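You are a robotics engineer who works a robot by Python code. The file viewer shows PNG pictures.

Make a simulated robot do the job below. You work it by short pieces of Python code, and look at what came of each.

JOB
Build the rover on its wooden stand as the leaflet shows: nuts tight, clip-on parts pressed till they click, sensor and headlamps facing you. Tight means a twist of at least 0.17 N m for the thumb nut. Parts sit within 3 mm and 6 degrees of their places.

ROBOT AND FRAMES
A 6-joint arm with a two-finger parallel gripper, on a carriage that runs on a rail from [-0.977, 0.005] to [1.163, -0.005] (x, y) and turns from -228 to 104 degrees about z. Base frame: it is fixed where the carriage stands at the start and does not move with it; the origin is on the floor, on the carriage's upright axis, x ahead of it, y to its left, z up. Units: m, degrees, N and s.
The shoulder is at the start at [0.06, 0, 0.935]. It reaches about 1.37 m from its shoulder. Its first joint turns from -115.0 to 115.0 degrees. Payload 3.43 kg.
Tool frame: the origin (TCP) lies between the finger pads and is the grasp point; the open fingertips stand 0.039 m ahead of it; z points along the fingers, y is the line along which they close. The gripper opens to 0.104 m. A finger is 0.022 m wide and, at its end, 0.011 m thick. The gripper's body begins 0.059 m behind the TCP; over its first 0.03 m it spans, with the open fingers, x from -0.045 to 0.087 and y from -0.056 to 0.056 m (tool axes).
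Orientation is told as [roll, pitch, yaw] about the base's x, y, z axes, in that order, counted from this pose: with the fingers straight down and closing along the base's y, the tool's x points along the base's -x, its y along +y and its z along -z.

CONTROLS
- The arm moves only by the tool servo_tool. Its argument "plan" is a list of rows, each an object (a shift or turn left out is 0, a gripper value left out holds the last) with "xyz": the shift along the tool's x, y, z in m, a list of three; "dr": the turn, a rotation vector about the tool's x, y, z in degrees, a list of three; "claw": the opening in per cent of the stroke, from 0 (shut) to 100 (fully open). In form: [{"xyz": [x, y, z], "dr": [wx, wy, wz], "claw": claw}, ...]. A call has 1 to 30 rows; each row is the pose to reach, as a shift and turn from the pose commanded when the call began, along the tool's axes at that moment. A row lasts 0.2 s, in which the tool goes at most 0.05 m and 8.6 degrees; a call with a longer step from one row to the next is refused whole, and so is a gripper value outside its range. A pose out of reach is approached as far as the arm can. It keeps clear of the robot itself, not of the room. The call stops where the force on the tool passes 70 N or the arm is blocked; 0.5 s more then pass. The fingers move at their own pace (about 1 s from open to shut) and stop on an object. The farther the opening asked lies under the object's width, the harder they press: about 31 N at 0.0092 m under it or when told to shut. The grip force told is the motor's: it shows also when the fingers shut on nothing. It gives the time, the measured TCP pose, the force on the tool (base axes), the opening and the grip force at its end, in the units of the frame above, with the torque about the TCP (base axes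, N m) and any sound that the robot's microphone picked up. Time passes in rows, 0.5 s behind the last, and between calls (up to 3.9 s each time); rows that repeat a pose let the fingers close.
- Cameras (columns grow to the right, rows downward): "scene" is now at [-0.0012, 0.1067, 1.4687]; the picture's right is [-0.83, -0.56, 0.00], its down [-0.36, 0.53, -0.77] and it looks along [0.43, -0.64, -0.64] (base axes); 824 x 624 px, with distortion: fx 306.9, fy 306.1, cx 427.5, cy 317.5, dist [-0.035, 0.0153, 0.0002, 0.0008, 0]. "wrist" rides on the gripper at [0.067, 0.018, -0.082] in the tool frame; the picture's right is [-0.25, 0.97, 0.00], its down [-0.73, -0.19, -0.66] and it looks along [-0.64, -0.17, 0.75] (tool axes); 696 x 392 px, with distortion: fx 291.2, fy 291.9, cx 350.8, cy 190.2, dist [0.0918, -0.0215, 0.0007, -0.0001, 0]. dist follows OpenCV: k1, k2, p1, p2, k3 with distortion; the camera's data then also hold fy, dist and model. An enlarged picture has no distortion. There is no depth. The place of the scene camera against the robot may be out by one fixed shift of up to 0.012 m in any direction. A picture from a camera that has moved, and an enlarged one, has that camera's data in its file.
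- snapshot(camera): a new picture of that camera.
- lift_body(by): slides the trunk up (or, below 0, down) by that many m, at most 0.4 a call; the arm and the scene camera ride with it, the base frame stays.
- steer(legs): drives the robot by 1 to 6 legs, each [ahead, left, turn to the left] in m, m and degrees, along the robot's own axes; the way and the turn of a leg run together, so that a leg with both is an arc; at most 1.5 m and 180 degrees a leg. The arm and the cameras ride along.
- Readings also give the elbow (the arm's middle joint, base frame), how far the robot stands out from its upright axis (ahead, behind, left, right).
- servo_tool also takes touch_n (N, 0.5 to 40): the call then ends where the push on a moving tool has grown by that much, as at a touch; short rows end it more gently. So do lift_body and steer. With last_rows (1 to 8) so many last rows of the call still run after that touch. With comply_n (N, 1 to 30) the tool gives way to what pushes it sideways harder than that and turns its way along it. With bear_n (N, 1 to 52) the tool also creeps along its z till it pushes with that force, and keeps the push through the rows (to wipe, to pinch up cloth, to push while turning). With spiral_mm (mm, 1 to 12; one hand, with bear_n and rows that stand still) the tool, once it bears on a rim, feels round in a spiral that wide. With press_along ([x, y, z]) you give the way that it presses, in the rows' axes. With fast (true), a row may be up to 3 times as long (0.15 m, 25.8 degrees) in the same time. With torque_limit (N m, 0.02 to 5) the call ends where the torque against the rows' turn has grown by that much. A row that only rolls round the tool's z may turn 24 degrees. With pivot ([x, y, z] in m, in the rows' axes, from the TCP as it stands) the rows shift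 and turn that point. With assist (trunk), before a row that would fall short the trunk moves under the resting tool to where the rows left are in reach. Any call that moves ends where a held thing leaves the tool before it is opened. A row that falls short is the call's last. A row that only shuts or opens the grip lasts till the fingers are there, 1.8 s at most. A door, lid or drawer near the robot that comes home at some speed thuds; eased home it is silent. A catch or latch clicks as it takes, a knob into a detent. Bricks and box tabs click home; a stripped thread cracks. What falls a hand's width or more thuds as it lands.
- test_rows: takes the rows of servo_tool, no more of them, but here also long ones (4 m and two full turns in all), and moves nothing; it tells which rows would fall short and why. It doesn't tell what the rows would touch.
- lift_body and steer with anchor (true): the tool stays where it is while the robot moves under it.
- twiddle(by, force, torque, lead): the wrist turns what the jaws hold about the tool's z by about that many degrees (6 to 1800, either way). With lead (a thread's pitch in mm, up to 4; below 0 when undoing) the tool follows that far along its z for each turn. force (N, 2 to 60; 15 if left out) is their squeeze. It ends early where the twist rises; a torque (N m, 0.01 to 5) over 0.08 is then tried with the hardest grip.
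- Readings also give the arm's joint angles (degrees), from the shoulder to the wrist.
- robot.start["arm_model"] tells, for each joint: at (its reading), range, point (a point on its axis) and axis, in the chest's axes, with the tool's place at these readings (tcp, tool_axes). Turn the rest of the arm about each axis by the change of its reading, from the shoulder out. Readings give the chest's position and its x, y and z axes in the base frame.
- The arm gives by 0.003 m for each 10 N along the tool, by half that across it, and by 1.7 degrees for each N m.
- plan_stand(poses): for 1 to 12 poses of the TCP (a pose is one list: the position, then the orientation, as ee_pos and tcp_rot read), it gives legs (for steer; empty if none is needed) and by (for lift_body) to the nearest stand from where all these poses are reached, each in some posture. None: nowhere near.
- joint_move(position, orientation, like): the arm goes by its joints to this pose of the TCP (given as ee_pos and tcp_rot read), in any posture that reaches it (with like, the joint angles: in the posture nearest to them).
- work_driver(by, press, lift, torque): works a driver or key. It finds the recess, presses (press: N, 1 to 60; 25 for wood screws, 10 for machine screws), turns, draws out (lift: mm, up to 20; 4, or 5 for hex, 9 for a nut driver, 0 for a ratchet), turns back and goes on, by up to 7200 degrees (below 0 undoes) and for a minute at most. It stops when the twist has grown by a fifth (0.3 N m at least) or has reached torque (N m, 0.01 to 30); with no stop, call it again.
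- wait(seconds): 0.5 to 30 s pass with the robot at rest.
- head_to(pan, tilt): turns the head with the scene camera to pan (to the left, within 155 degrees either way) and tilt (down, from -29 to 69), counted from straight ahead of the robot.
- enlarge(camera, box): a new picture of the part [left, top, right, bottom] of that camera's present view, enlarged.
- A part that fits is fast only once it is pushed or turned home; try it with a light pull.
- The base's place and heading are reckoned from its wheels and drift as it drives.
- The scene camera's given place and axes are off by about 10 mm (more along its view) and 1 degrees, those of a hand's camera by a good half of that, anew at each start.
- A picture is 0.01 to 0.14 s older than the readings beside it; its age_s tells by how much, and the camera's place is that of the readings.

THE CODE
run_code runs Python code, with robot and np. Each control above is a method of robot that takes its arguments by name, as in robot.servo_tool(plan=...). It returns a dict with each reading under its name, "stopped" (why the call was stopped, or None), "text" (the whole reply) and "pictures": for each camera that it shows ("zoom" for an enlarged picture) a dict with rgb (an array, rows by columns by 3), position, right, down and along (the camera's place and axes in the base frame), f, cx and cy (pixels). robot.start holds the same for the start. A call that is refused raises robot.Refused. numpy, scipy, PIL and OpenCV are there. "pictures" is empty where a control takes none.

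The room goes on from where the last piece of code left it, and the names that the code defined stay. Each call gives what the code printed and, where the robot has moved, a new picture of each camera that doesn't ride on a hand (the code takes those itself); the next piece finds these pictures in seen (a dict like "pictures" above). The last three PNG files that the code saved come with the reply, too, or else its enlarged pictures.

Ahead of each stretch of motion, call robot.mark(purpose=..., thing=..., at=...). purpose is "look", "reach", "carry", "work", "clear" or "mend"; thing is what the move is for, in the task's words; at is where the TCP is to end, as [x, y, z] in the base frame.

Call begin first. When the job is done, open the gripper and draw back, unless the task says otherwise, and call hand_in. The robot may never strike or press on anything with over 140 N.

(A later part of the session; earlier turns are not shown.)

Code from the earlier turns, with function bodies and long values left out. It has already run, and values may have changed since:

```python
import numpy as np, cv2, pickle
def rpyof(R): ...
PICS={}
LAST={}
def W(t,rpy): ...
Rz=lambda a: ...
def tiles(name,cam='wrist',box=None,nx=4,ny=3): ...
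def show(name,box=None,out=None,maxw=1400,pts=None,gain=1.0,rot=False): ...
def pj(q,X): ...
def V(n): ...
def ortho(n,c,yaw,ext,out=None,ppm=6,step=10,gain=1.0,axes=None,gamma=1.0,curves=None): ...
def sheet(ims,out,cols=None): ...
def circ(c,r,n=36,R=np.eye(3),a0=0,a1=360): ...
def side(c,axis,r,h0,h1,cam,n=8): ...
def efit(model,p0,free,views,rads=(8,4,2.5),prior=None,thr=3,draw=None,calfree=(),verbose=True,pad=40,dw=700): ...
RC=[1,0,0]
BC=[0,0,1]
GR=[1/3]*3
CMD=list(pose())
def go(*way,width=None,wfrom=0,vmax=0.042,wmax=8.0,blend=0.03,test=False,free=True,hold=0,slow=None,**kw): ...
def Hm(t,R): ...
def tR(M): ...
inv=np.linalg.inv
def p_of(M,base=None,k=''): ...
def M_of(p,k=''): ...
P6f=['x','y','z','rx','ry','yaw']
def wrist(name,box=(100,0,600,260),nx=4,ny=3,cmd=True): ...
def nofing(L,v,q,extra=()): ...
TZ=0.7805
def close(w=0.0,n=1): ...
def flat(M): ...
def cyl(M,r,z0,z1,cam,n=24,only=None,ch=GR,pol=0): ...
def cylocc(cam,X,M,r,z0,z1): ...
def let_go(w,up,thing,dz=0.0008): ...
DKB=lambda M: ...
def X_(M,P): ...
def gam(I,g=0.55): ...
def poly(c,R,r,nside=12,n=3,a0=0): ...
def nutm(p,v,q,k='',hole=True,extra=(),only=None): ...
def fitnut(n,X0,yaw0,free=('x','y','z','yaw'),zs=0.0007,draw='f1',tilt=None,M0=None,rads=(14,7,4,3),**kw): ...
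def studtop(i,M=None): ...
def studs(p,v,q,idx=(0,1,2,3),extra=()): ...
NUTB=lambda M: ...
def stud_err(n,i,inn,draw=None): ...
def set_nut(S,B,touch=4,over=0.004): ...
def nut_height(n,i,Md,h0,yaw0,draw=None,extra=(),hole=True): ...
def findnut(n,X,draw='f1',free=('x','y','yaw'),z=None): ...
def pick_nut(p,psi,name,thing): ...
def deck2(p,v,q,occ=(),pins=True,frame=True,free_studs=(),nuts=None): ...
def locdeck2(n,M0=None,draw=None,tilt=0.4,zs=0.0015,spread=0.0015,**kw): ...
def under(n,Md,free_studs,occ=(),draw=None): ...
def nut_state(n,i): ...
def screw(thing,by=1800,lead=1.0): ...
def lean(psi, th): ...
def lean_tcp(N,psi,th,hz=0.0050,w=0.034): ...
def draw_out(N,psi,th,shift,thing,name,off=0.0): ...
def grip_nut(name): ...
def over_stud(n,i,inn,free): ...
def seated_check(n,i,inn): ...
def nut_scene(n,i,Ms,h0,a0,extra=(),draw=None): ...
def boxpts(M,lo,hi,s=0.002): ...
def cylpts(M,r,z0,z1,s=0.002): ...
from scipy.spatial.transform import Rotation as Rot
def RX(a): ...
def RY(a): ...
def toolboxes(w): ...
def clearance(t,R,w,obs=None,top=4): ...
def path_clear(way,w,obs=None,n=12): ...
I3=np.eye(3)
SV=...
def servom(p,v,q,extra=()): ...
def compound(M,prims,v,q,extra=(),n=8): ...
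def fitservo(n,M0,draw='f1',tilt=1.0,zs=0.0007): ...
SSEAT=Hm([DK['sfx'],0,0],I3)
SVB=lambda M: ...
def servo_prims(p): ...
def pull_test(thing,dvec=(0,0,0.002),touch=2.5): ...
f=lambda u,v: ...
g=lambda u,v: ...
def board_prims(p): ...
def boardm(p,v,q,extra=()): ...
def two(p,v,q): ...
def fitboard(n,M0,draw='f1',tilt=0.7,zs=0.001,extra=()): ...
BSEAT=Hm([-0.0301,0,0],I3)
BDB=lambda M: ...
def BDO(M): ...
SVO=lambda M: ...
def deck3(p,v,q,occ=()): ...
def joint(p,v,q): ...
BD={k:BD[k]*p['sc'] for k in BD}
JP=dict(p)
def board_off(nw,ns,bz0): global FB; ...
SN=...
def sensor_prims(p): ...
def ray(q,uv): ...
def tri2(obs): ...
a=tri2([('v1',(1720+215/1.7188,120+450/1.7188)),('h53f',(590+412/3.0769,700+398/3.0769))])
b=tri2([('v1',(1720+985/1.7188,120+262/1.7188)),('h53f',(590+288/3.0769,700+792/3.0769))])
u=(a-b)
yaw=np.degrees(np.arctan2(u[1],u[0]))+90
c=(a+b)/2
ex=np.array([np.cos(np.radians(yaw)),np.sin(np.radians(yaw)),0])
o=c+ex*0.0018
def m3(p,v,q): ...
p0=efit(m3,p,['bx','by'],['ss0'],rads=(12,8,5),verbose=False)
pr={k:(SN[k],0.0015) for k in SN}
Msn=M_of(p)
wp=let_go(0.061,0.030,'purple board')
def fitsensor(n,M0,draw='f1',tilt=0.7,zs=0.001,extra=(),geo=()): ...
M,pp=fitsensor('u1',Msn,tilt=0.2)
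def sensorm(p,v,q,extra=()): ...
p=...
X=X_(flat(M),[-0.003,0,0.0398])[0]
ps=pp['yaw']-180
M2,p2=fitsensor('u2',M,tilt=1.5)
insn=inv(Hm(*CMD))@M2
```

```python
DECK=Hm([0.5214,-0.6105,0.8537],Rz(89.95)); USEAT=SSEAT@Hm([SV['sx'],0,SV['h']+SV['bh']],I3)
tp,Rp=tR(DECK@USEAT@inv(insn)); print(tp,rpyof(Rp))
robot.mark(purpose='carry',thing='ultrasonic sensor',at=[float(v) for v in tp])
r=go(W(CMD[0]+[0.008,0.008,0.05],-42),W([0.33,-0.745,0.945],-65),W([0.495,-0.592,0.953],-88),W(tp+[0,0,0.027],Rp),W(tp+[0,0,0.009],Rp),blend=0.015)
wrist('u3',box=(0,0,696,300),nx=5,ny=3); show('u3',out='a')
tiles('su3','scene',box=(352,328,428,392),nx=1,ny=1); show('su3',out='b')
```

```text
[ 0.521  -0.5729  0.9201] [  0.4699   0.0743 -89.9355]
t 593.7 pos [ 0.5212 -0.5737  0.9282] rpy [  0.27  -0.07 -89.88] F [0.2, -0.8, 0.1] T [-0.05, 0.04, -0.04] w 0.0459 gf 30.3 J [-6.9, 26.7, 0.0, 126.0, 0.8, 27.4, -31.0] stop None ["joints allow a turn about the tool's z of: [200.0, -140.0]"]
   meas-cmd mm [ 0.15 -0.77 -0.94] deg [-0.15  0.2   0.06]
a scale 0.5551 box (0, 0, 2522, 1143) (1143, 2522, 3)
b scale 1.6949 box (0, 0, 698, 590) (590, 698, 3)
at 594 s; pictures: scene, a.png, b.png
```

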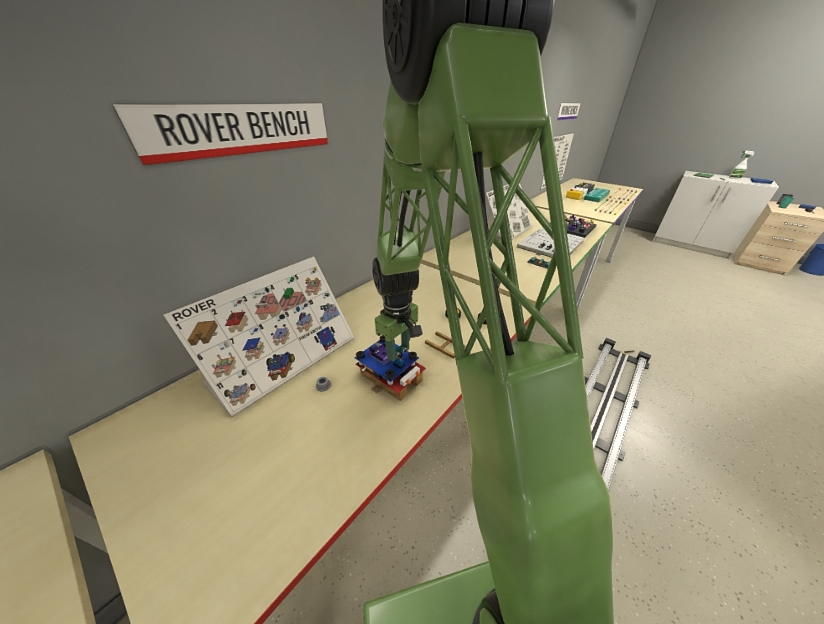

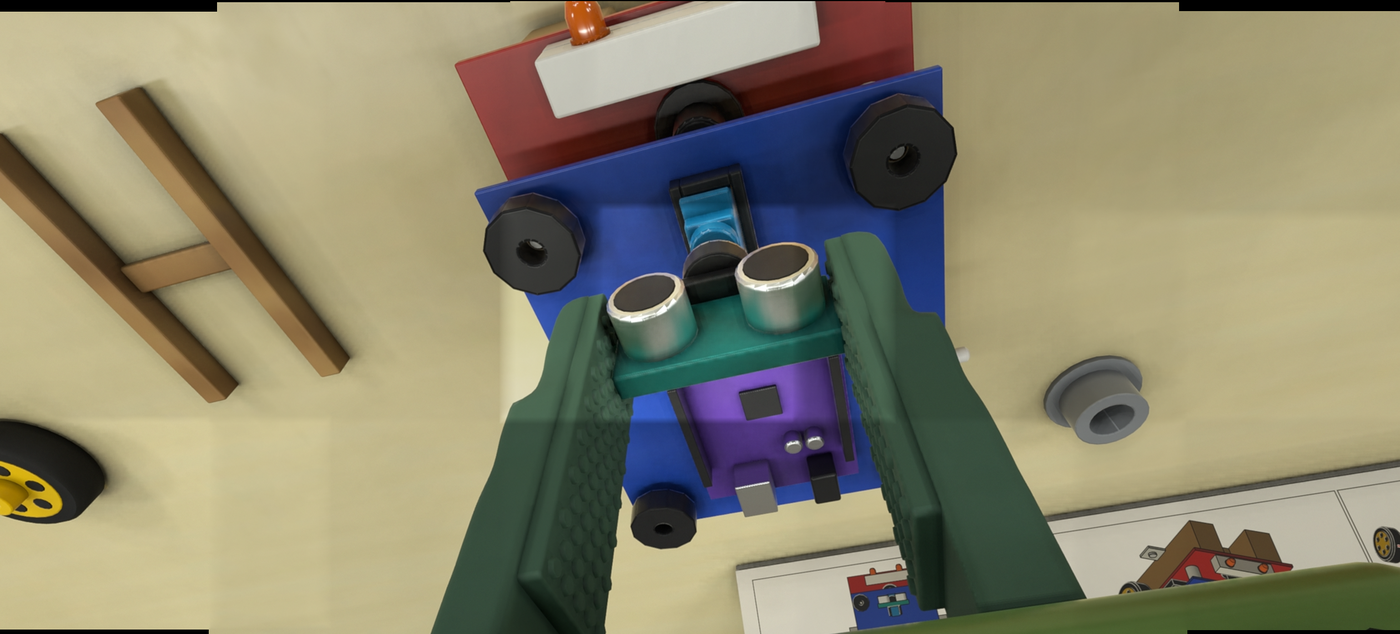

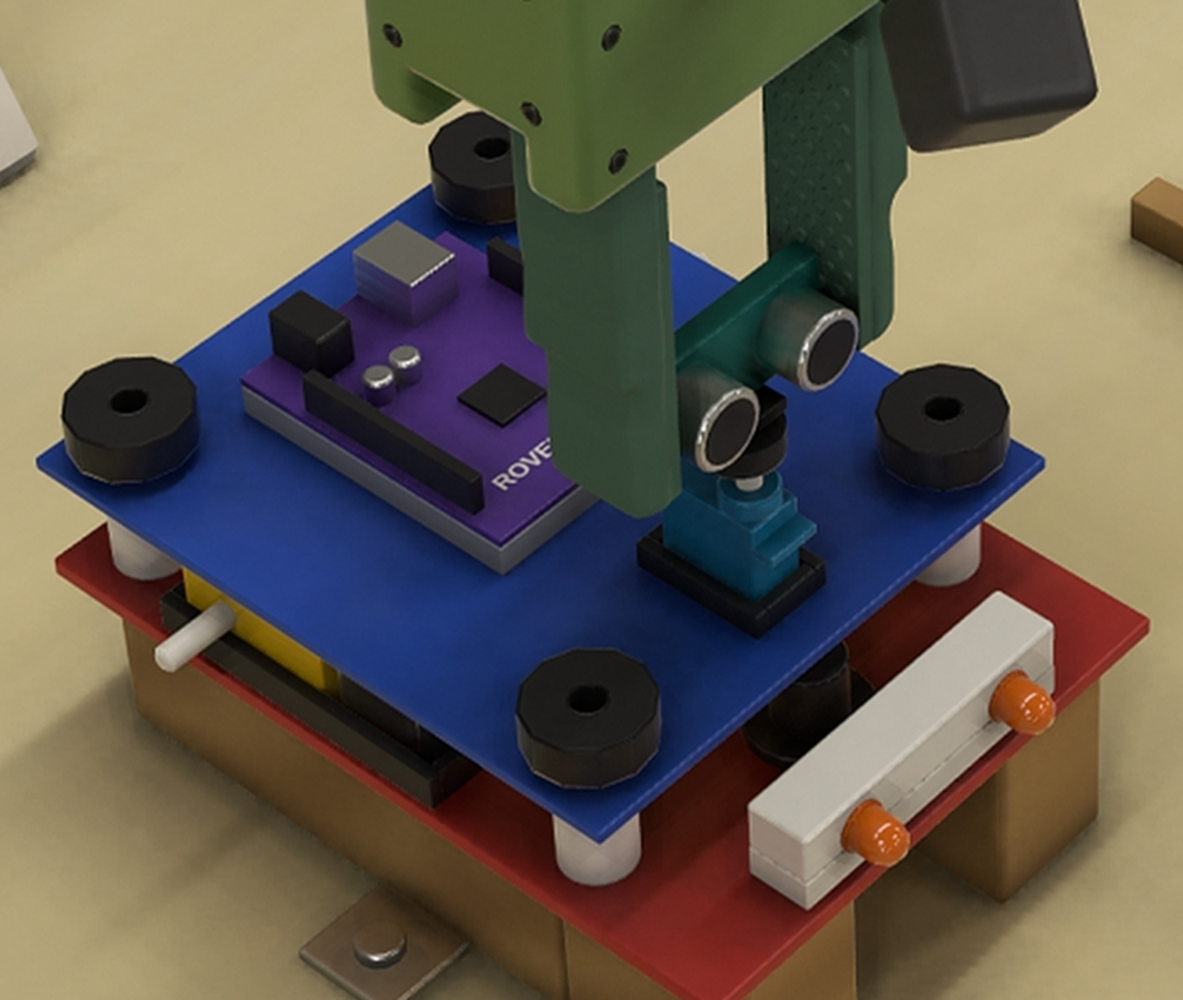

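```python
def SNO(M): return [(M,np.array([-0.0078,-0.0232,0.0085]),np.array([0.0105,0.0232,0.030])),(M,np.array([-0.008,-0.008,0]),np.array([0.008,0.008,0.009]))]
def sensor_off(nw,ns,uz0,sc=None,draw='f1'):
    def jm(p,v,q):
        Mdk=M_of(p,'w' if v==nw else 's')
        Mb_=Mdk@BSEAT@Hm([-0.0003,0.0001,0],I3); Msv_=Mdk@SSEAT@Hm([0.0001,0,0.0001],I3); Mu=Mdk@USEAT@M_of(p,'u')
        ex=FB if v!=nw else []
        L=sensorm(p_of(Mu,{k:SN[k]*p['sc'] for k in SN}),v,q,ex)
        L+=deck3(p_of(Mdk),v,q,BDO(Mb_)+SVO(Msv_)+SNO(Mu)+ex)
        L+=boardm(p_of(Mb_,BD),v,q,SNO(Mu)+ex)
        return L+servom(p_of(Msv_,SV),v,q,extra=SNO(Mu)+ex+[(Mdk@SSEAT,np.array([-0.0148,-0.0094,0]),np.array([0.0148,0.0094,0.0062]))])
    Mw=locdeck2(nw,M0=DECK,occ=SNO(Hm(*CMD)@insn)+SVO(DECK@SSEAT)+BDO(DECK@BSEAT),pins=False)
    p={k:v for k,v in JP.items() if k[0]=='s'}; p['sc']=sc or 1.0
    for k,Mx in (('w',Mw),('u',inv(Mw@USEAT)@Hm(*CMD)@insn)):
        for kk,vv in p_of(Mx).items(): p[k+kk]=vv
    T=M_of(p,'s')@inv(Mw)@Hm(*CMD); w=LAST['grip_width']
    FB=[(T,np.array([-0.014,s*w/2 if s>0 else -w/2-0.019,-0.06]),np.array([0.014,w/2+0.019 if s>0 else -w/2,0.031])) for s in (1,-1)]+[(T,np.array([-0.03,-0.058,-0.13]),np.array([0.03,0.058,-0.058]))]
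    pr={'sz':(p['sz'],0.0002),'srx':(-0.1,0.1),'sry':(-0.25,0.1),'wrx':(0,0.3),'wry':(0,0.3),'sc':(p['sc'],0.01 if sc is None else 0.0005)}
    return efit(jm,p,[k+kk for k in 'wsu' for kk in P6f]+['sc'],[nw,ns],rads=(8,5,3),prior=pr,draw=draw,dw=800)
SKCH=BC
pu=sensor_off('u3','su3',0.009)
```

```text
scores [(80, 91), (80, 91), (80, 91), (80, 91), (80, 91), (80, 91), (80, 91)]
x=0.52113(0.00005)  y=-0.60937(0.00004)  z=0.85377(0.00010)  rx=-0.04254(0.13881)  ry=-0.52302(0.05370)  yaw=89.79970(0.05415)
{'u3': (86, 0.23)}
wx=0.52105(0.00002)  wy=-0.60935(0.00004)  wz=0.85383(0.00006)  wrx=-0.28772(0.05041)  wry=-0.55651(0.03064)  wyaw=89.92841(0.02648)  sx=0.51987(0.00010)  sy=-0.60952(0.00011)  sz=0.85335(0.00013)  srx=-0.05903(0.05617)  sry=-0.34641(0.02554)  syaw=89.57991(0.04342)  ux=-0.00124(0.00013)  uy=-0.00054(0.00009)  uz=0.00792(0.00020)  urx=0.13430(0.18563)  ury=0.78961(0.14147)  uyaw=0.29974(0.12822)  sc=1.00426(0.00192)
{'u3': (320, 0.33), 'su3': (367, 0.19)}
at 594 s; pictures: f1.png
```

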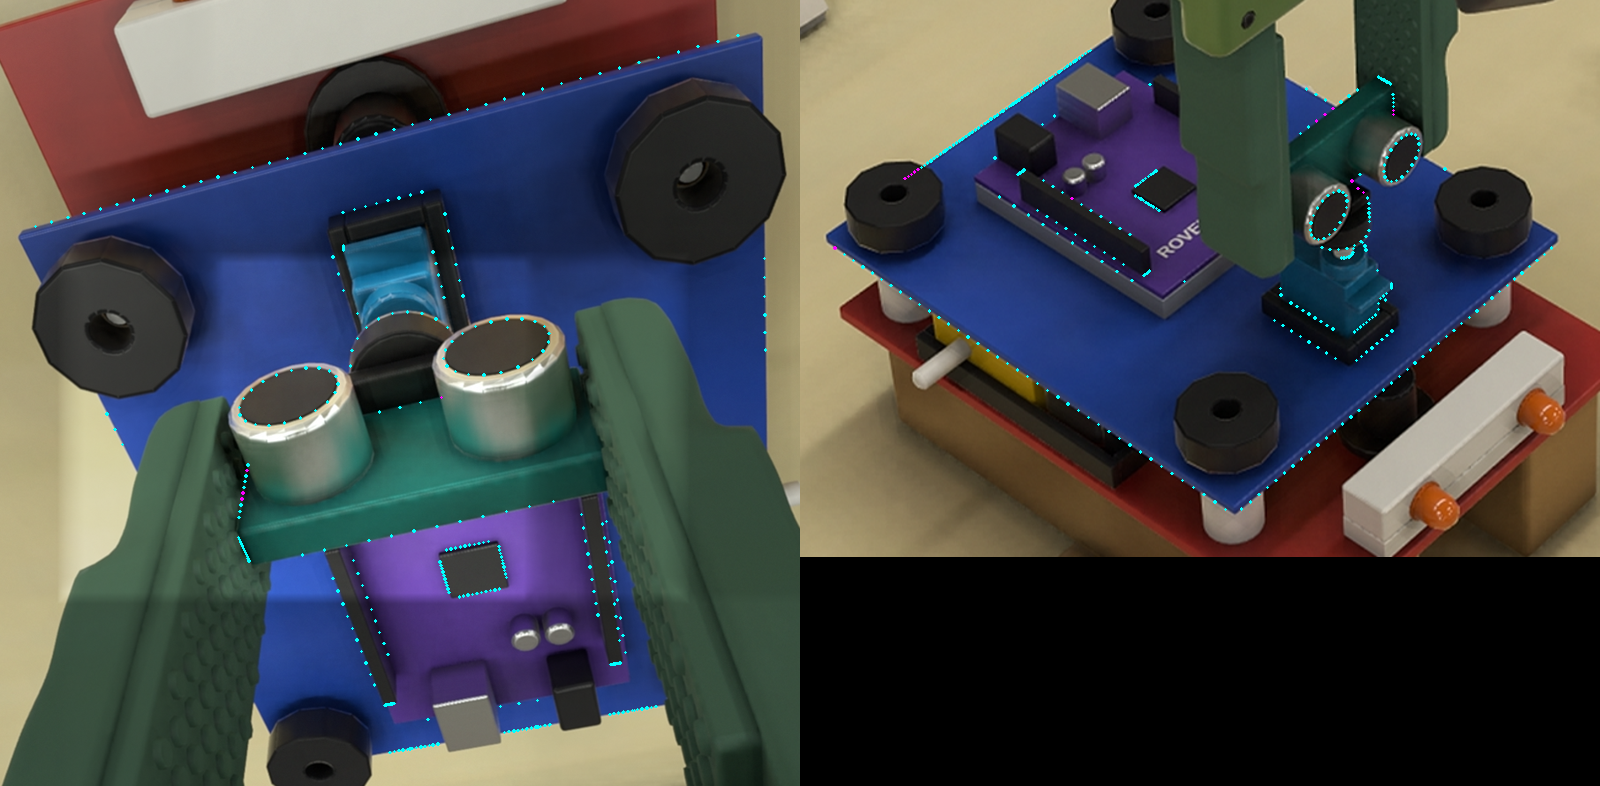

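```python
t,R=CMD[0].copy(),CMD[1].copy(); zs_=t[2]-0.0079
d=np.array([-0.0005,0.0015,0])
robot.mark(purpose='work',thing='ultrasonic sensor',at=[float(t[0]+d[0]),float(t[1]+d[1]),float(zs_)])
r=go(W(t+d+[0,0,-0.001],R),W([t[0]+d[0],t[1]+d[1],zs_-0.005],R),vmax=0.002,blend=0.0003,touch_n=11,free=False)
print('above seat mm',(CMD[0][2]-zs_)*1000)
wrist('u4',box=(0,0,696,300),nx=5,ny=3)
tiles('su4','scene',box=(352,328,428,392),nx=1,ny=1); show('su4',out='b')
pu=sensor_off('u4','su4',0.0,sc=1.004)
```

```text
t 596.0 pos [ 0.5213 -0.5724  0.9213] rpy [  0.29  -0.18 -89.83] F [-0.5, 0.3, 0.1] T [-0.02, 0.0, 0.02] w 0.0459 gf 30.6 J [-6.8, 27.2, 0.0, 126.4, 0.9, 26.4, -31.2] stop stopped in row 8: the force on the tool changed by as much as was asked; the commanded pose now lies on the row's line, as far along as the tool got ["joints allow a turn about the tool's z of: [200.0, -140.0]", 'heard: snap', "stopped in row 8: the force on the tool changed by as much as was asked; the commanded pose now lies on the row's line, as far along as the tool got"]
   meas-cmd mm [ 0.83 -0.93  5.08] deg [-0.25  0.18  0.1 ]
   cmd now [ 0.5205 -0.5714  0.9211]
above seat mm -0.11497769154567017
b scale 1.6949 box (0, 0, 698, 590) (590, 698, 3)
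scores [(69, 80), (69, 80), (69, 80), (69, 80), (69, 80), (69, 80), (28, 76)]
x=0.52073(0.00005)  y=-0.60875(0.00010)  z=0.85405(0.00022)  rx=-0.14445(0.14454)  ry=-0.83652(0.09791)  yaw=89.97447(0.05977)
{'u4': (76, 0.13)}
wx=0.52093(0.00002)  wy=-0.60906(0.00004)  wz=0.85335(0.00006)  wrx=-0.27220(0.05143)  wry=-0.54392(0.02959)  wyaw=90.06878(0.02798)  sx=0.51945(0.00010)  sy=-0.60942(0.00010)  sz=0.85336(0.00013)  srx=-0.03801(0.05440)  sry=-0.34534(0.02621)  syaw=89.76757(0.04274)  ux=-0.00010(0.00008)  uy=-0.00022(0.00009)  uz=0.00041(0.00012)  urx=0.14537(0.18404)  ury=0.77254(0.12265)  uyaw=0.16970(0.12523)  sc=1.00404(0.00034)
{'u4': (309, 0.31), 'su4': (352, 0.17)}
at 596 s; pictures: scene, b.png, f1.png
```

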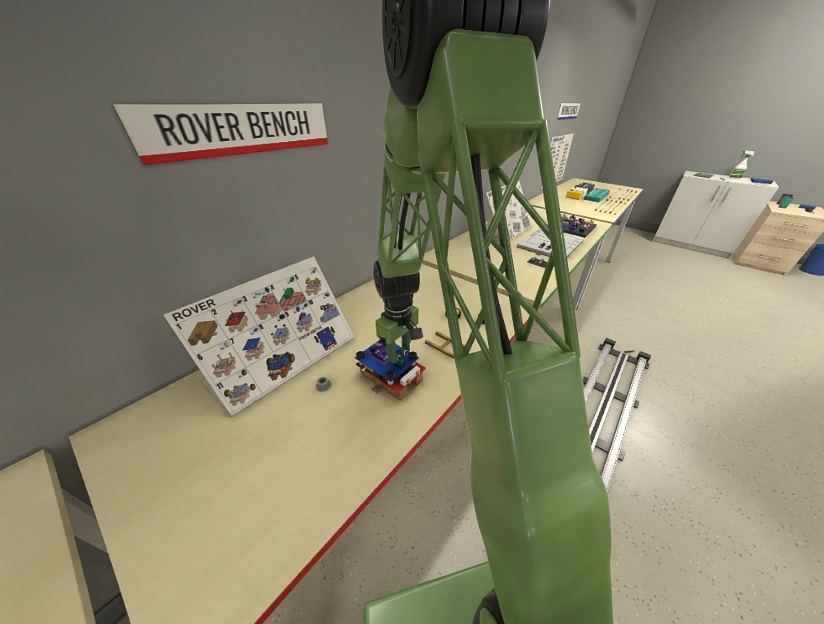

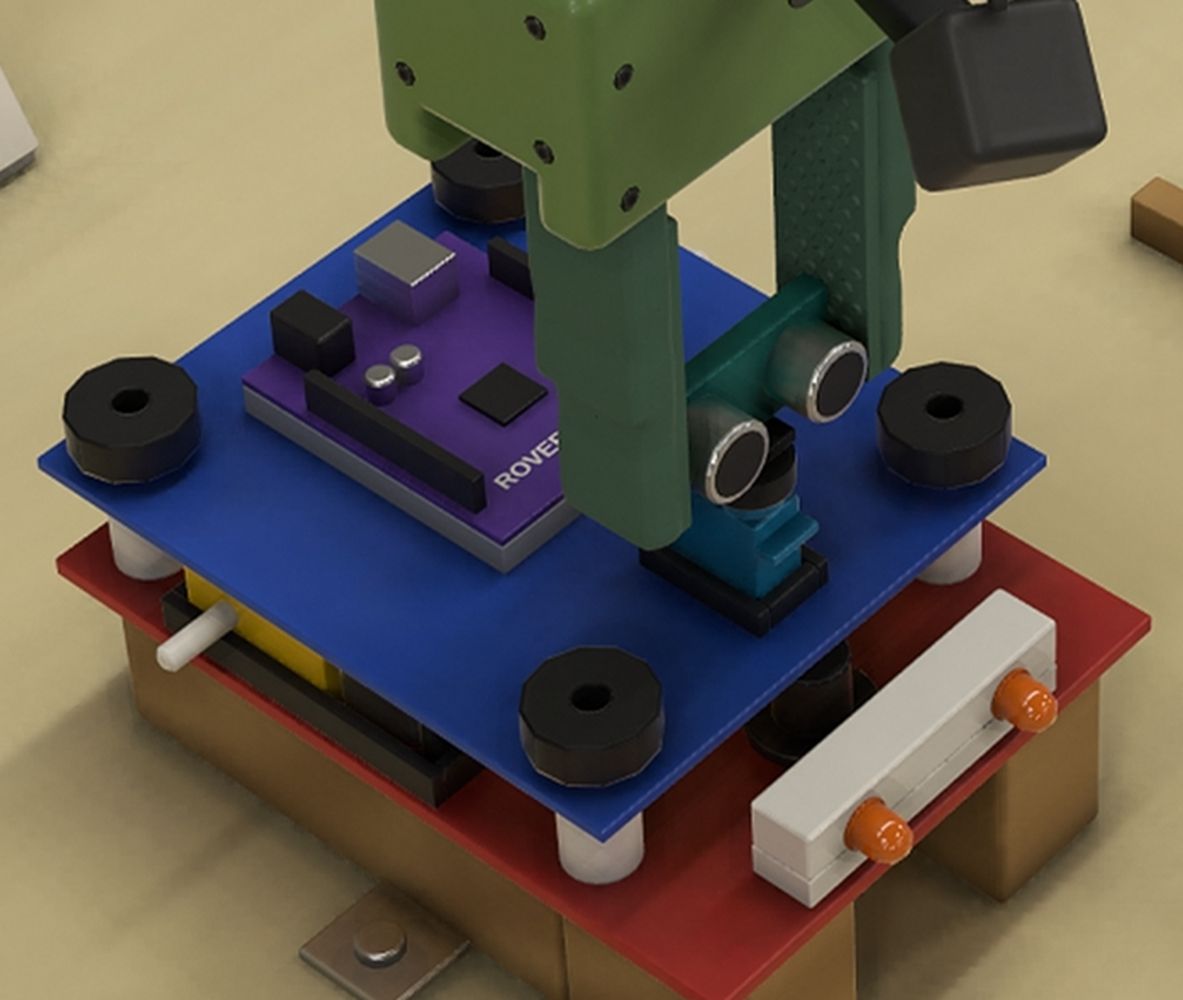

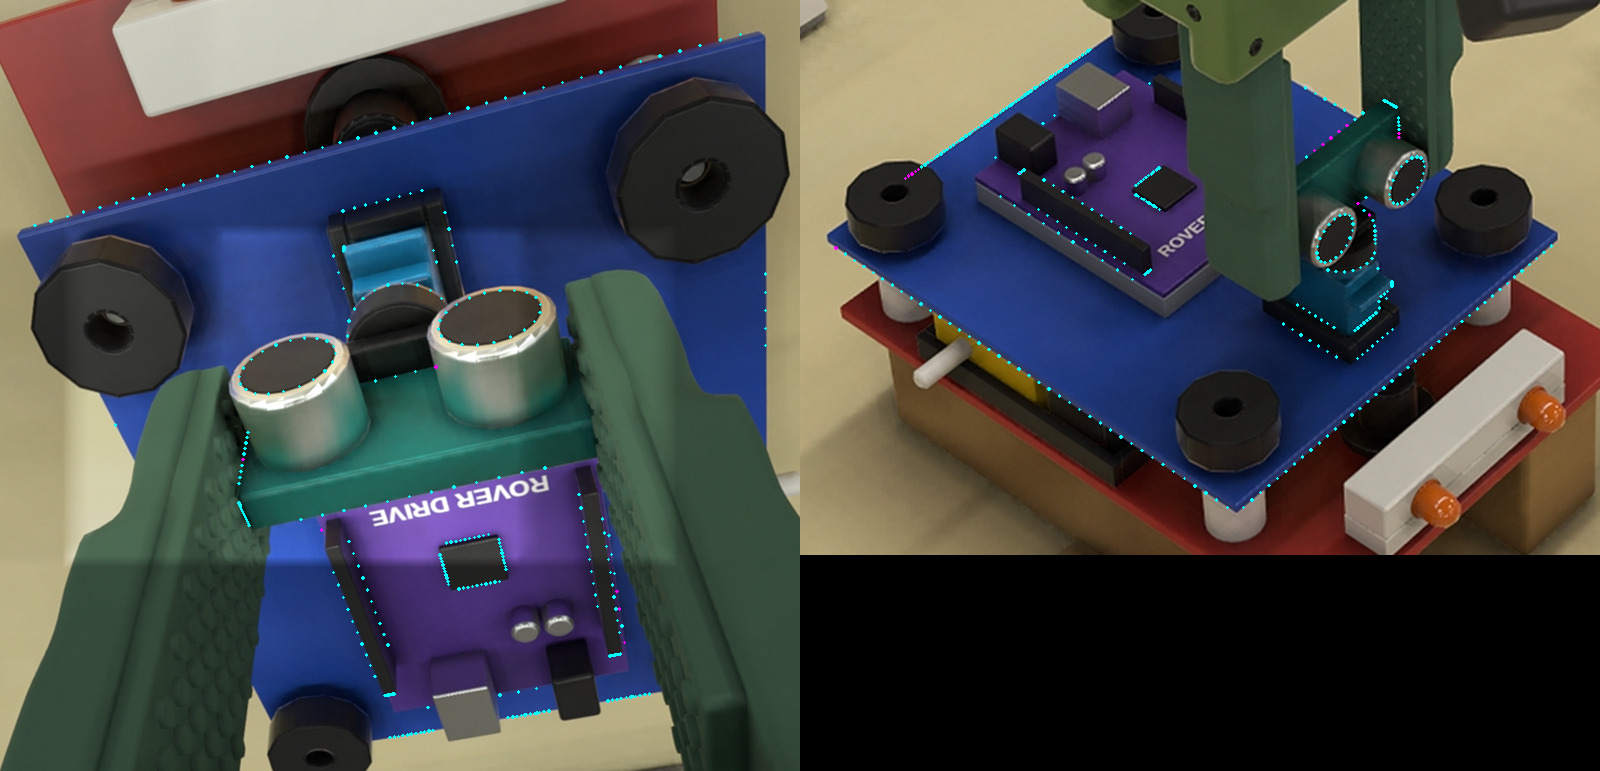

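```python
r=pull_test('ultrasonic sensor',(0,0,0.0024),touch=2.0)
ims=[]
for n,c in (('h45',[0.140,-0.644]),('u4',[0.140,-0.644]),('s45',[0.140,-0.644]),('s45',[0.087,-0.534])):
    ims.append(ortho(n,[c[0],c[1],0.7995],0,(-45,45,-45,45),ppm=5,step=10,gamma=0.7))
sheet(ims,'o1',cols=2)
L=[]
for n in PICS:
    if n.endswith('r'): continue
    try: q=V(n)
    except Exception: continue
    for k,X in enumerate((np.array([0.140,-0.644,0.808]),np.array([0.087,-0.534,0.808]))):
        d=X-q['position']
        if d@np.array(q['along'])<=0: continue
        uv=pj(q,X[None])[0]; h,w=q['rgb'].shape[:2]
        if 10<uv[0]<w-10 and 10<uv[1]<h-10:
            px=q['rgb'][int(uv[1])-8:int(uv[1])+9,int(uv[0])-8:int(uv[0])+9].astype(float).mean((0,1))
            if px[0]>80 and px[2]<0.4*px[0]: L.append((n,k,round(float(q['f']/np.linalg.norm(d)/1000),1)))
print(L)
```

```text
t 597.2 pos [ 0.5213 -0.5724  0.9214] rpy [  0.29  -0.16 -89.83] F [0.2, 0.1, -0.3] T [-0.02, -0.01, -0.01] w 0.0459 gf 30.9 J [-6.8, 27.2, 0.0, 126.4, 0.8, 26.4, -31.2] stop stopped in row 4: the force on the tool changed by as much as was asked; the commanded pose now lies on the row's line, as far along as the tool got ["joints allow a turn about the tool's z of: [200.0, -140.0]", "stopped in row 4: the force on the tool changed by as much as was asked; the commanded pose now lies on the row's line, as far along as the tool got"]
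   meas-cmd mm [ 0.83 -1.01 -2.12] deg [-0.24  0.18  0.11]
   cmd now [ 0.5205 -0.5714  0.9211]
pulled mm [0.     0.     0.0403]
[('s1c', 0, 1.0), ('s1c', 1, 1.1), ('h1', 0, 1.2), ('h1', 1, 1.2), ('s2', 0, 1.7), ('s2', 1, 1.7), ('h2', 0, 1.4), ('h2', 1, 1.3), ('s3', 0, 1.9), ('s3', 1, 1.9), ('s7', 0, 1.5), ('s7', 1, 1.5), ('s45', 0, 1.9), ('h45', 0, 4.5)]
at 597 s; pictures: scene, o1.png
```

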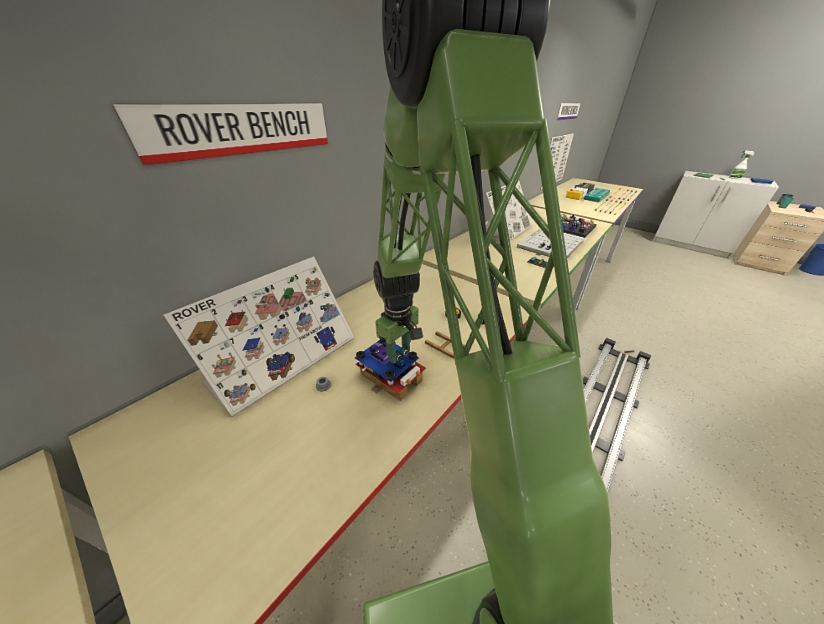

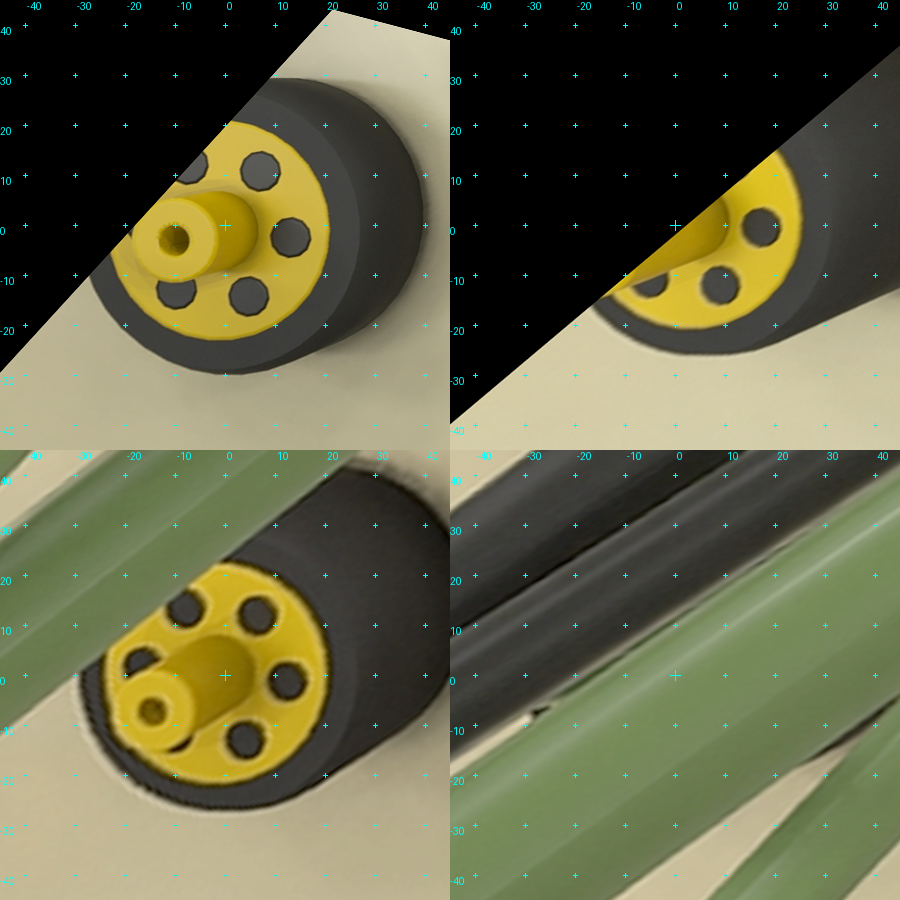

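```python
WH={'R':0.0297,'Rf':0.0277,'c':0.0025,'th':0.019,'ry_':0.0217,'hr':0.008,'hh':0.010,'ho':0.0031}
YC=[0.5,0.5,-1]
def wheelm(p,v,q,extra=(),tyre=True,tch=GR):
    M=M_of(p); cam=q['position']; R=M[:3,:3]; c=M[:3,3]; L=[]
    front=(cam-c)@R[:,2]>0
    hubocc=lambda X:cylocc(cam,X,M,p['hr']+0.0003,0.0002,p['hh'])
    tyocc=lambda X:cylocc(cam,X,M,p['R']+0.0003,-p['th']+p['c'],-p['c'])
    X,T,N=circ(c,p['ry_'],n=48,R=R); L.append((X,T,~hubocc(X)&front,YC,0))
    X,T,N=circ(c+R[:,2]*p['hh'],p['ho'],n=16,R=R); L.append((X,T,np.ones(len(X),bool)&front,RC,0))
    X,T,ok=cyl(M,p['hr'],0,p['hh'],cam,n=32,only='top')[:3]; L.append((X,T,ok&(front|~tyocc(X)),RC,0))
    if tyre:
        X,T,ok=cyl(M,p['R'],-p['th']+p['c'],-p['c'],cam,n=64)[:3]; L.append((X,T,ok&~hubocc(X),tch,0))
        X,T,ok=side(c,R[:,2],p['R'],-p['th']+p['c']+0.002,-p['c']-0.002,cam,n=6)[:3]; L.append((X,T,ok,tch,0))
    return nofing(L,v,q,extra=extra)
p=p_of(Hm([0.139,-0.645,0.7995],I3),WH)
p=efit(wheelm,p,['x','y'],['h45'],rads=(14,8,5),verbose=False)
pr={k:(WH[k],0.001) for k in WH}; pr['z']=(0.799,0.0006); pr['Rf']=(0.0277,0.0001)
p=efit(wheelm,p,['x','y','z']+list(WH),['h45'],rads=(10,6,4,3),prior=pr,draw='f1',dw=600)
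WHp=p
AM=robot.start['arm_model']
def fk(J,chest=None):
    cp=np.array(LAST['chest position']); cR=np.array(LAST['chest axes']).T
    T=np.eye(4)
    for j,a0,P,ax in zip(J,AM['at'],AM['point'],AM['axis']):
        ax=np.array(ax,float)
        if np.linalg.norm(ax)<0.5: continue
        Rj=Rot.from_rotvec(ax/np.linalg.norm(ax)*np.radians(j-a0)).as_matrix(); P=np.array(P)
        T=T@Hm(P-Rj@P,Rj)
    return Hm(cp,cR)@T@Hm(AM['tcp'],np.array(AM['tool_axes']).T)
from scipy.optimize import least_squares
def ik(t,R,J0):
    idx=[0,1,3,4,5,6]
    def f(x):
        J=np.zeros(7); J[idx]=x; T=fk(J)
        return np.r_[(T[:3,3]-t)*5,Rot.from_matrix(T[:3,:3]@R.T).as_rotvec()]
    s=least_squares(f,np.array(J0,float)[idx]); J=np.zeros(7); J[idx]=s.x; return J,np.linalg.norm(s.fun)
def joints_along(way,J0=None,n=4):
    from scipy.spatial.transform import Slerp
    J=np.array(LAST['joint angles'] if J0 is None else J0); P=[tR(fk(J))]+list(way)
    for (t0,R0),(t1,R1) in zip(P[:-1],P[1:]):
        sl=Slerp([0,1],Rot.from_matrix([R0,R1]))
        for s in np.linspace(1/n,1,n): J,e=ik(t0+(t1-t0)*s,sl(s).as_matrix(),J)
        print(np.round(t1,3),J.round(0),round(e,4))
    return J
print(fk(LAST['joint angles'])[:3,3],CMD[0])
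```

```text
x=0.13844(0.00035)  y=-0.64502(0.00008)  z=0.79909(0.00042)  R=0.02997(0.00008)  Rf=0.02770(0.00007)  c=0.00272(0.00013)  th=0.02039(0.00017)  ry_=0.02203(0.00006)  hr=0.00799(0.00009)  hh=0.01037(0.00009)  ho=0.00292(0.00004)
{'h45': (100, 0.17)}
[ 0.5184 -0.5729  0.9209] [ 0.5205 -0.5714  0.9211]
at 597 s; pictures: f1.png
```

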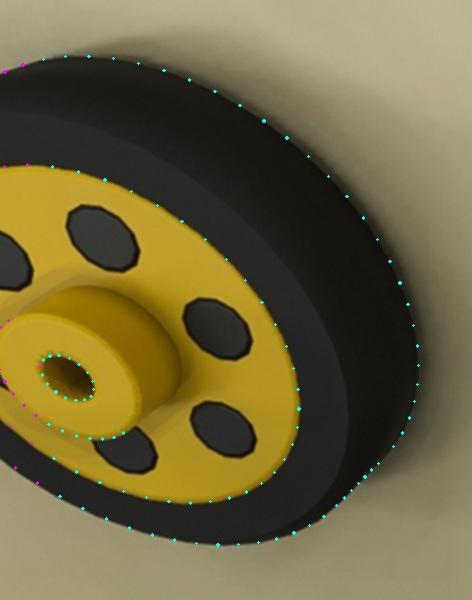

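```python
WH.update({k:WHp[k] for k in WH}); WH['th']=0.0202
TZ2=0.7798
def wheel_pick(Cxy,psi,th=55,hc=0.0158,d=0.006,zt=TZ2):
    R=lean(psi,-th); Pc=np.array([Cxy[0],Cxy[1],zt+hc]); return Pc-R[:,2]*(0.0322-d),R
def turn_up(t,R,C,Cend,dpsi=0,n=6,lift=0.034):
    """waypoints that turn the held wheel (centre C) a quarter turn about the closing axis and take it to Cend"""
    out=[]; loc=R.T@(C-t)
    for s in np.linspace(0,1,n+1)[1:]:
        Rs=Rz(dpsi*s)@R@RY(-90*s)
        Cs=C+(Cend-C)*s; Cs[2]=C[2]+(Cend[2]+0.008-C[2])*min(1,s*2.5)+0.006*np.sin(np.pi*s)
        out.append(W(Cs-Rs@loc,Rs))
    return out
C1=np.array([0.1385,-0.645,TZ2+0.010]); t1,R1=wheel_pick(C1,-50); print(t1,R1)
CS=np.array([0.25,-0.725,TZ2+0.030])
wayA=[W(CMD[0]+[0,0,0.032],CMD[1]),W([0.36,-0.63,0.95],lean(-75,-20)),W([0.19,-0.69,0.885],lean(-53,-50)),W(t1-R1[:,2]*0.03+[0,0,0.02],R1)]
J=joints_along(wayA+[W(t1,R1)])
wayB=turn_up(t1,R1,C1,CS,dpsi=-15); J=joints_along(wayB,J)
print('tool z at set-down',wayB[-1][1][:,2])
J=joints_along([W(CS+[0,0,0.0235],-65),W([0.33,-0.70,0.88],-120),W([0.425,-0.65,0.863],-180)],J)
C2=np.array([0.087,-0.534,TZ2+0.010]); t2,R2=wheel_pick(C2,-45)
J=joints_along([W([0.42,-0.65,0.92],-170),W([0.28,-0.64,0.92],lean(-100,-20)),W(t2-R2[:,2]*0.03+[0,0,0.02],R2),W(t2,R2)],J)
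wayB2=turn_up(t2,R2,C2,CS,dpsi=-5); J=joints_along(wayB2,J)
J=joints_along([W(CS+[0,0,0.0235],-50),W([0.45,-0.73,0.95],-20),W([0.617,-0.65,0.863],0)],J)
```

```text
[ 0.1523 -0.6614  0.8106] [[-0.3687  0.766  -0.5265]
 [ 0.4394  0.6428  0.6275]
 [ 0.8192  0.     -0.5736]]
[ 0.521 -0.571  0.953] [ -7.  25.   0. 125.   1.  30. -31.] 0.0
[ 0.36 -0.63  0.95] [ -3.  36.   0. 102. -18.  56. -37.] 0.0
[ 0.19  -0.69   0.885] [ -2.  53.   0.  82. -49.  74. -44.] 0.0
[ 0.168 -0.68   0.848] [ -2.  56.   0.  83. -56.  73. -42.] 0.0
[ 0.152 -0.661  0.811] [ -0.  58.   0.  84. -58.  71. -40.] 0.0
[ 0.166 -0.671  0.83 ] [  1.  54.   0.  84. -45.  62. -47.] 0.0
[ 0.18  -0.678  0.847] [  3.  50.   0.  85. -30.  55. -55.] 0.0
[ 0.194 -0.685  0.854] [  5.  48.   0.  87. -13.  48. -66.] 0.0
[ 0.209 -0.692  0.852] [  8.  47.   0.  91.   7.  42. -80.] 0.0
[ 0.225 -0.699  0.847] [  10.   46.    0.   94.   32.   38. -100.] 0.0
[ 0.241 -0.706  0.839] [  12.   47.    0.   99.   59.   40. -123.] 0.0
tool z at set-down [ 0.2424 -0.5198 -0.8192]
[ 0.25  -0.725  0.833] [  3.  48.   0.  91.  -0.  41. -65.] 0.0
[ 0.33 -0.7   0.88] [  0.  41.   0. 100.  -0.  39.  -7.] 0.0
[ 0.425 -0.65   0.863] [ -4.  37.   0. 114.  -0.  29.  57.] 0.0
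[ 0.42 -0.65  0.92] [ -3.  33.   0. 112.  -0.  35.  46.] 0.0
[ 0.28 -0.64  0.92] [  3.  43.   0.  92. -11.  63. -23.] 0.0
[ 0.12  -0.567  0.848] [  5.  51.   0.  95. -67.  63. -38.] 0.0
[ 0.102 -0.549  0.811] [  7.  54.   0.  95. -69.  61. -36.] 0.0
[ 0.125 -0.577  0.83 ] [  7.  50.   0.  94. -54.  52. -47.] 0.0
[ 0.147 -0.604  0.847] [  8.  48.   0.  93. -36.  46. -62.] 0.0
[ 0.169 -0.63   0.854] [  9.  46.   0.  92. -15.  43. -78.] 0.0
[ 0.191 -0.656  0.852] [ 10.  46.   0.  92.   7.  42. -95.] 0.0
[ 0.213 -0.682  0.847] [  12.   47.    0.   92.   29.   44. -112.] 0.0
[ 0.237 -0.709  0.839] [  13.   49.    0.   93.   49.   49. -126.] 0.0
[ 0.25  -0.725  0.833] [  3.  48.   0.  91.   0.  41. -80.] 0.0
[ 0.45 -0.73  0.95] [ -8.  35.   0. 103.  -0.  42. -99.] 0.0
[ 0.617 -0.65   0.863] [ -18.   33.    0.  125.   -0.   22. -109.] 0.0
at 597 s; pictures: none, as the robot has not moved
```

```python
wp=let_go(0.056,0.036,'ultrasonic sensor')
robot.mark(purpose='reach',thing='first wheel',at=[float(v) for v in t1])
r=go(wp,*wayA[1:],width=0.074,wfrom=4,blend=0.02)
wrist('w1',box=(150,0,550,280),nx=3,ny=3); show('w1',out='a',maxw=1100)
def fitwheel(n,M0,draw='f1',tilt=0.3,zs=0.001,extra=(),geo=(),rads=(25,14,8),tch=GR):
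    # tilts are about the wheel's own cross axes
    p=dict(WH); p.update(dx=0,dy=0,dz=0,ax=0,ay=0)
    Mof=lambda p:Hm(M0[:3,3]+[p['dx'],p['dy'],p['dz']],M0[:3,:3]@RX(p['ax'])@RY(p['ay']))
    def m(p,v,q):
        pp=dict(p); pp['M']=Mof(p); return wheelM(pp['M'],pp,v,q,extra,tch=tch)
    pr={'dx':(0,0.004),'dy':(0,0.004),'dz':(0,zs),'ax':(0,tilt),'ay':(0,tilt)}; pr.update({k:(WH[k],0.0004) for k in geo})
    p=efit(m,p,['dx','dy','dz'],[n],rads=rads,prior={k:pr[k] for k in ('dx','dy','dz')},verbose=False)
    p=efit(m,p,['dx','dy','dz','ax','ay']+list(geo),[n],rads=(6,4,3),prior=pr,draw=draw,dw=700)
    return Mof(p),p
def wheelM(M,p,v,q,extra=(),tyre=True,tch=GR):
    cam=q['position']; R=M[:3,:3]; c=M[:3,3]; L=[]
    front=bool((cam-c)@R[:,2]>0)
    hubocc=lambda X:cylocc(cam,X,M,p['hr']+0.0003,0.0002,p['hh'])
    tyocc=lambda X:cylocc(cam,X,M,p['R']+0.0003,-p['th']+p['c'],-p['c'])
    X,T,N=circ(c,p['ry_'],n=48,R=R); L.append((X,T,~hubocc(X)&front,YC,0))
    X,T,N=circ(c+R[:,2]*p['hh'],p['ho'],n=16,R=R); L.append((X,T,np.ones(len(X),bool)&front,RC,0))
    X,T,N=circ(c+R[:,2]*p['hh'],p['hr'],n=32,R=R); far=(N@(c-cam))>0
    L.append((X,T,(far if front else ~tyocc(X)),RC,0))
    X,T,ok=side(c,R[:,2],p['hr'],0.002,p['hh']-0.002,cam,n=4)[:3]; L.append((X,T,ok&(front|~tyocc(X)),RC,0))
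    if tyre:
        for z,sg in ((-p['c'],1),(-p['th']+p['c'],-1)):
            X,T,N=circ(c+R[:,2]*z,p['R'],n=64,R=R); away=np.sum(N*(X-cam),1)>0
            ok=away if (sg>0)==front else ~away
            L.append((X,T,ok&~hubocc(X),tch,0))
        X,T,ok=side(c,R[:,2],p['R'],-p['th']+p['c']+0.002,-p['c']-0.002,cam,n=6)[:3]; L.append((X,T,ok,tch,0))
    return nofing(L,v,q,extra=extra)
Mw,pw=fitwheel('w1',Hm([0.1385,-0.645,0.7995],I3))
print(Mw[:3,3])
```

```text
t 597.8 pos [ 0.5202 -0.5719  0.9217] rpy [  0.39  -0.23 -89.84] F [-0.3, -0.2, -0.5] T [0.02, -0.01, -0.04] w 0.0556 gf 0.2 J [-6.7, 27.1, 0.0, 126.4, 0.9, 26.5, -31.3] stop None ["joints allow a turn about the tool's z of: [200.0, -140.0]"]
t 600.7 pos [ 0.1686 -0.6806  0.8491] rpy [ -0.28  54.87 -50.24] F [-0.7, -0.6, 0.4] T [0.02, -0.01, 0.0] w 0.0735 gf 0.0 J [-1.7, 55.8, 0.0, 82.6, -55.8, 73.1, -42.1] stop None ["joints allow a turn about the tool's z of: [210.0, -130.0]"]
   meas-cmd mm [ 0.54 -0.38  1.29] deg [-0.2   0.04 -0.01]
a scale 0.6997 box (0, 0, 1572, 1112) (1112, 1572, 3)
dx=-0.00078(0.00003)  dy=0.00161(0.00003)  dz=-0.00042(0.00008)  ax=0.24859(0.08488)  ay=-0.06056(0.08018)
{'w1': (161, 0.26)}
[ 0.1377 -0.6434  0.7991]
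at 601 s; pictures: scene, a.png, f1.png
```

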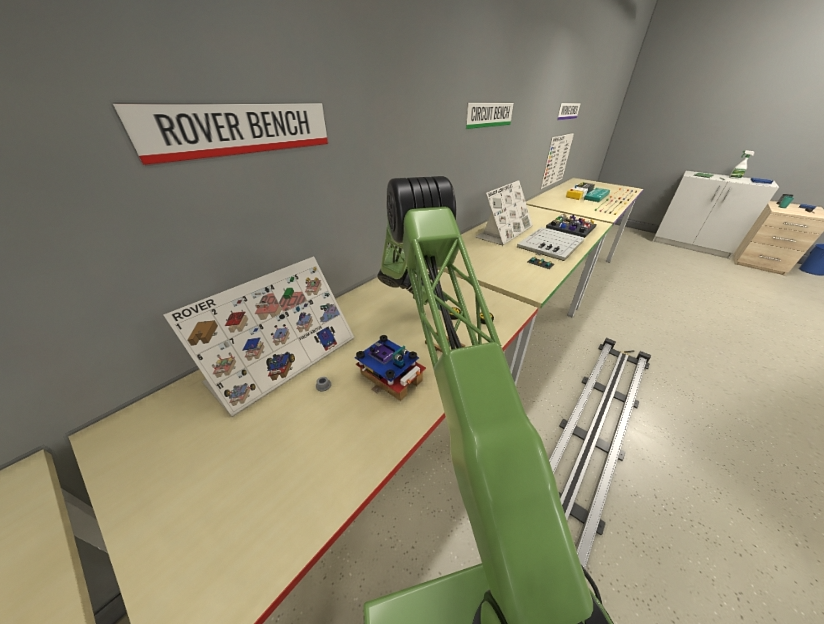

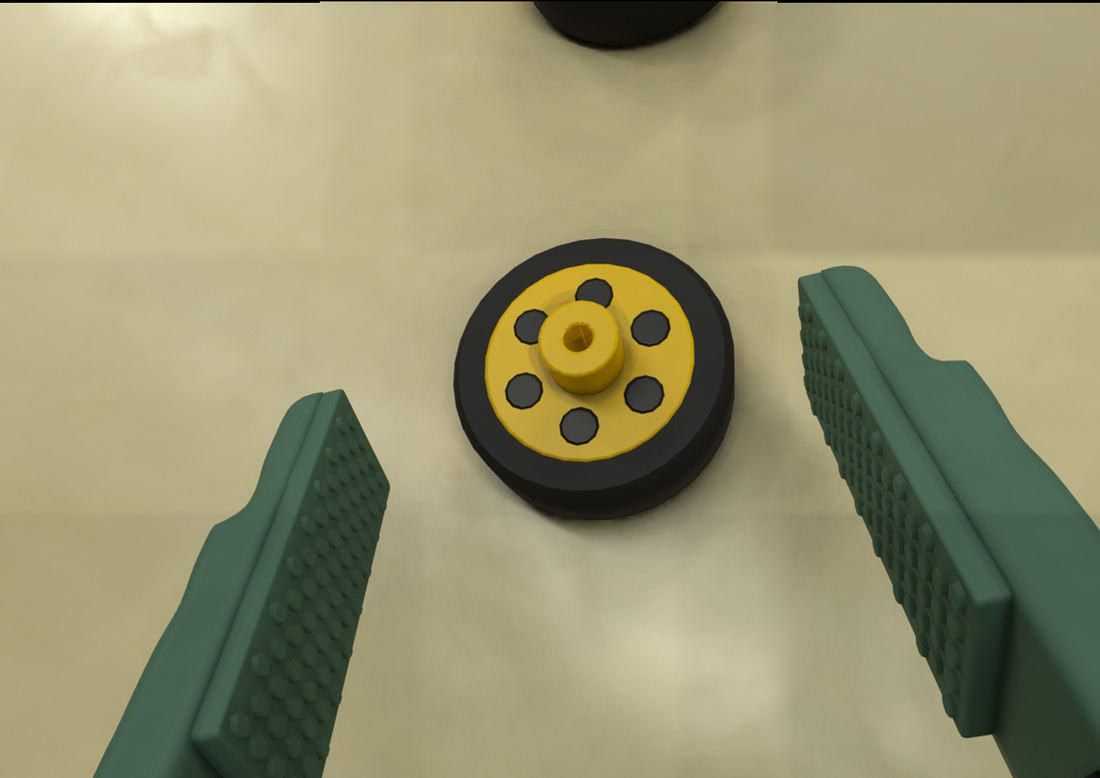

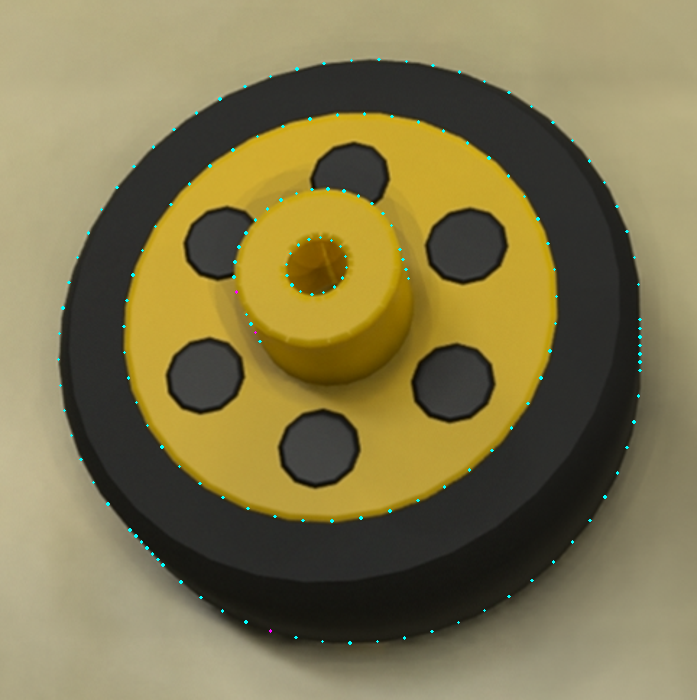

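```python
t1,R1=wheel_pick(Mw[:2,3],-50,zt=0.7797)
robot.mark(purpose='reach',thing='first wheel',at=[float(v) for v in t1])
go(W(t1-R1[:,2]*0.012+[0,0,0.006],R1),W(t1,R1),vmax=0.014,blend=0.005,width=0.070)
close(0.0)
wrist('w2',box=(190,0,520,260),nx=3,ny=2); show('w2',out='a',maxw=900)
Mw2,pw=fitwheel('w2',Mw,tilt=0.7,rads=(14,8))
inw=inv(Hm(*CMD))@Mw2; print(Mw2[:3,3]); print(inw)
```

```text
t 602.1 pos [ 0.1505 -0.66    0.8112] rpy [ -0.24  54.93 -50.32] F [0.8, 0.3, 0.5] T [0.01, -0.01, 0.0] w 0.0697 gf 0.0 J [-0.1, 57.6, 0.0, 84.0, -57.7, 70.4, -39.8] stop None ["joints allow a turn about the tool's z of: [210.0, -130.0]"]
   meas-cmd mm [-0.99 -0.14  0.72] deg [-0.14  0.06 -0.12]
t 603.2 pos [ 0.1509 -0.6604  0.8111] rpy [ -0.24  54.94 -50.29] F [0.1, -0.3, -0.4] T [-0.01, 0.01, -0.02] w 0.0591 gf 30.7 J [-0.1, 57.6, 0.0, 84.0, -57.7, 70.4, -39.8] stop None ['mean force: [0.05, -0.06, -0.12]', "joints allow a turn about the tool's z of: [210.0, -130.0]"]
a scale 0.9336 box (0, 0, 964, 760) (760, 964, 3)
dx=0.00049(0.00003)  dy=-0.00043(0.00002)  dz=-0.00023(0.00006)  ax=0.02776(0.09838)  ay=-0.00164(0.09310)
{'w2': (144, 0.24)}
[ 0.1382 -0.6438  0.7988]
[[-0.3678  0.4433  0.8174  0.0024]
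 [ 0.766   0.6428 -0.0039  0.0001]
 [-0.5272  0.6247 -0.576   0.0238]
 [ 0.      0.      0.      1.    ]]
at 603 s; pictures: scene, a.png, f1.png
```

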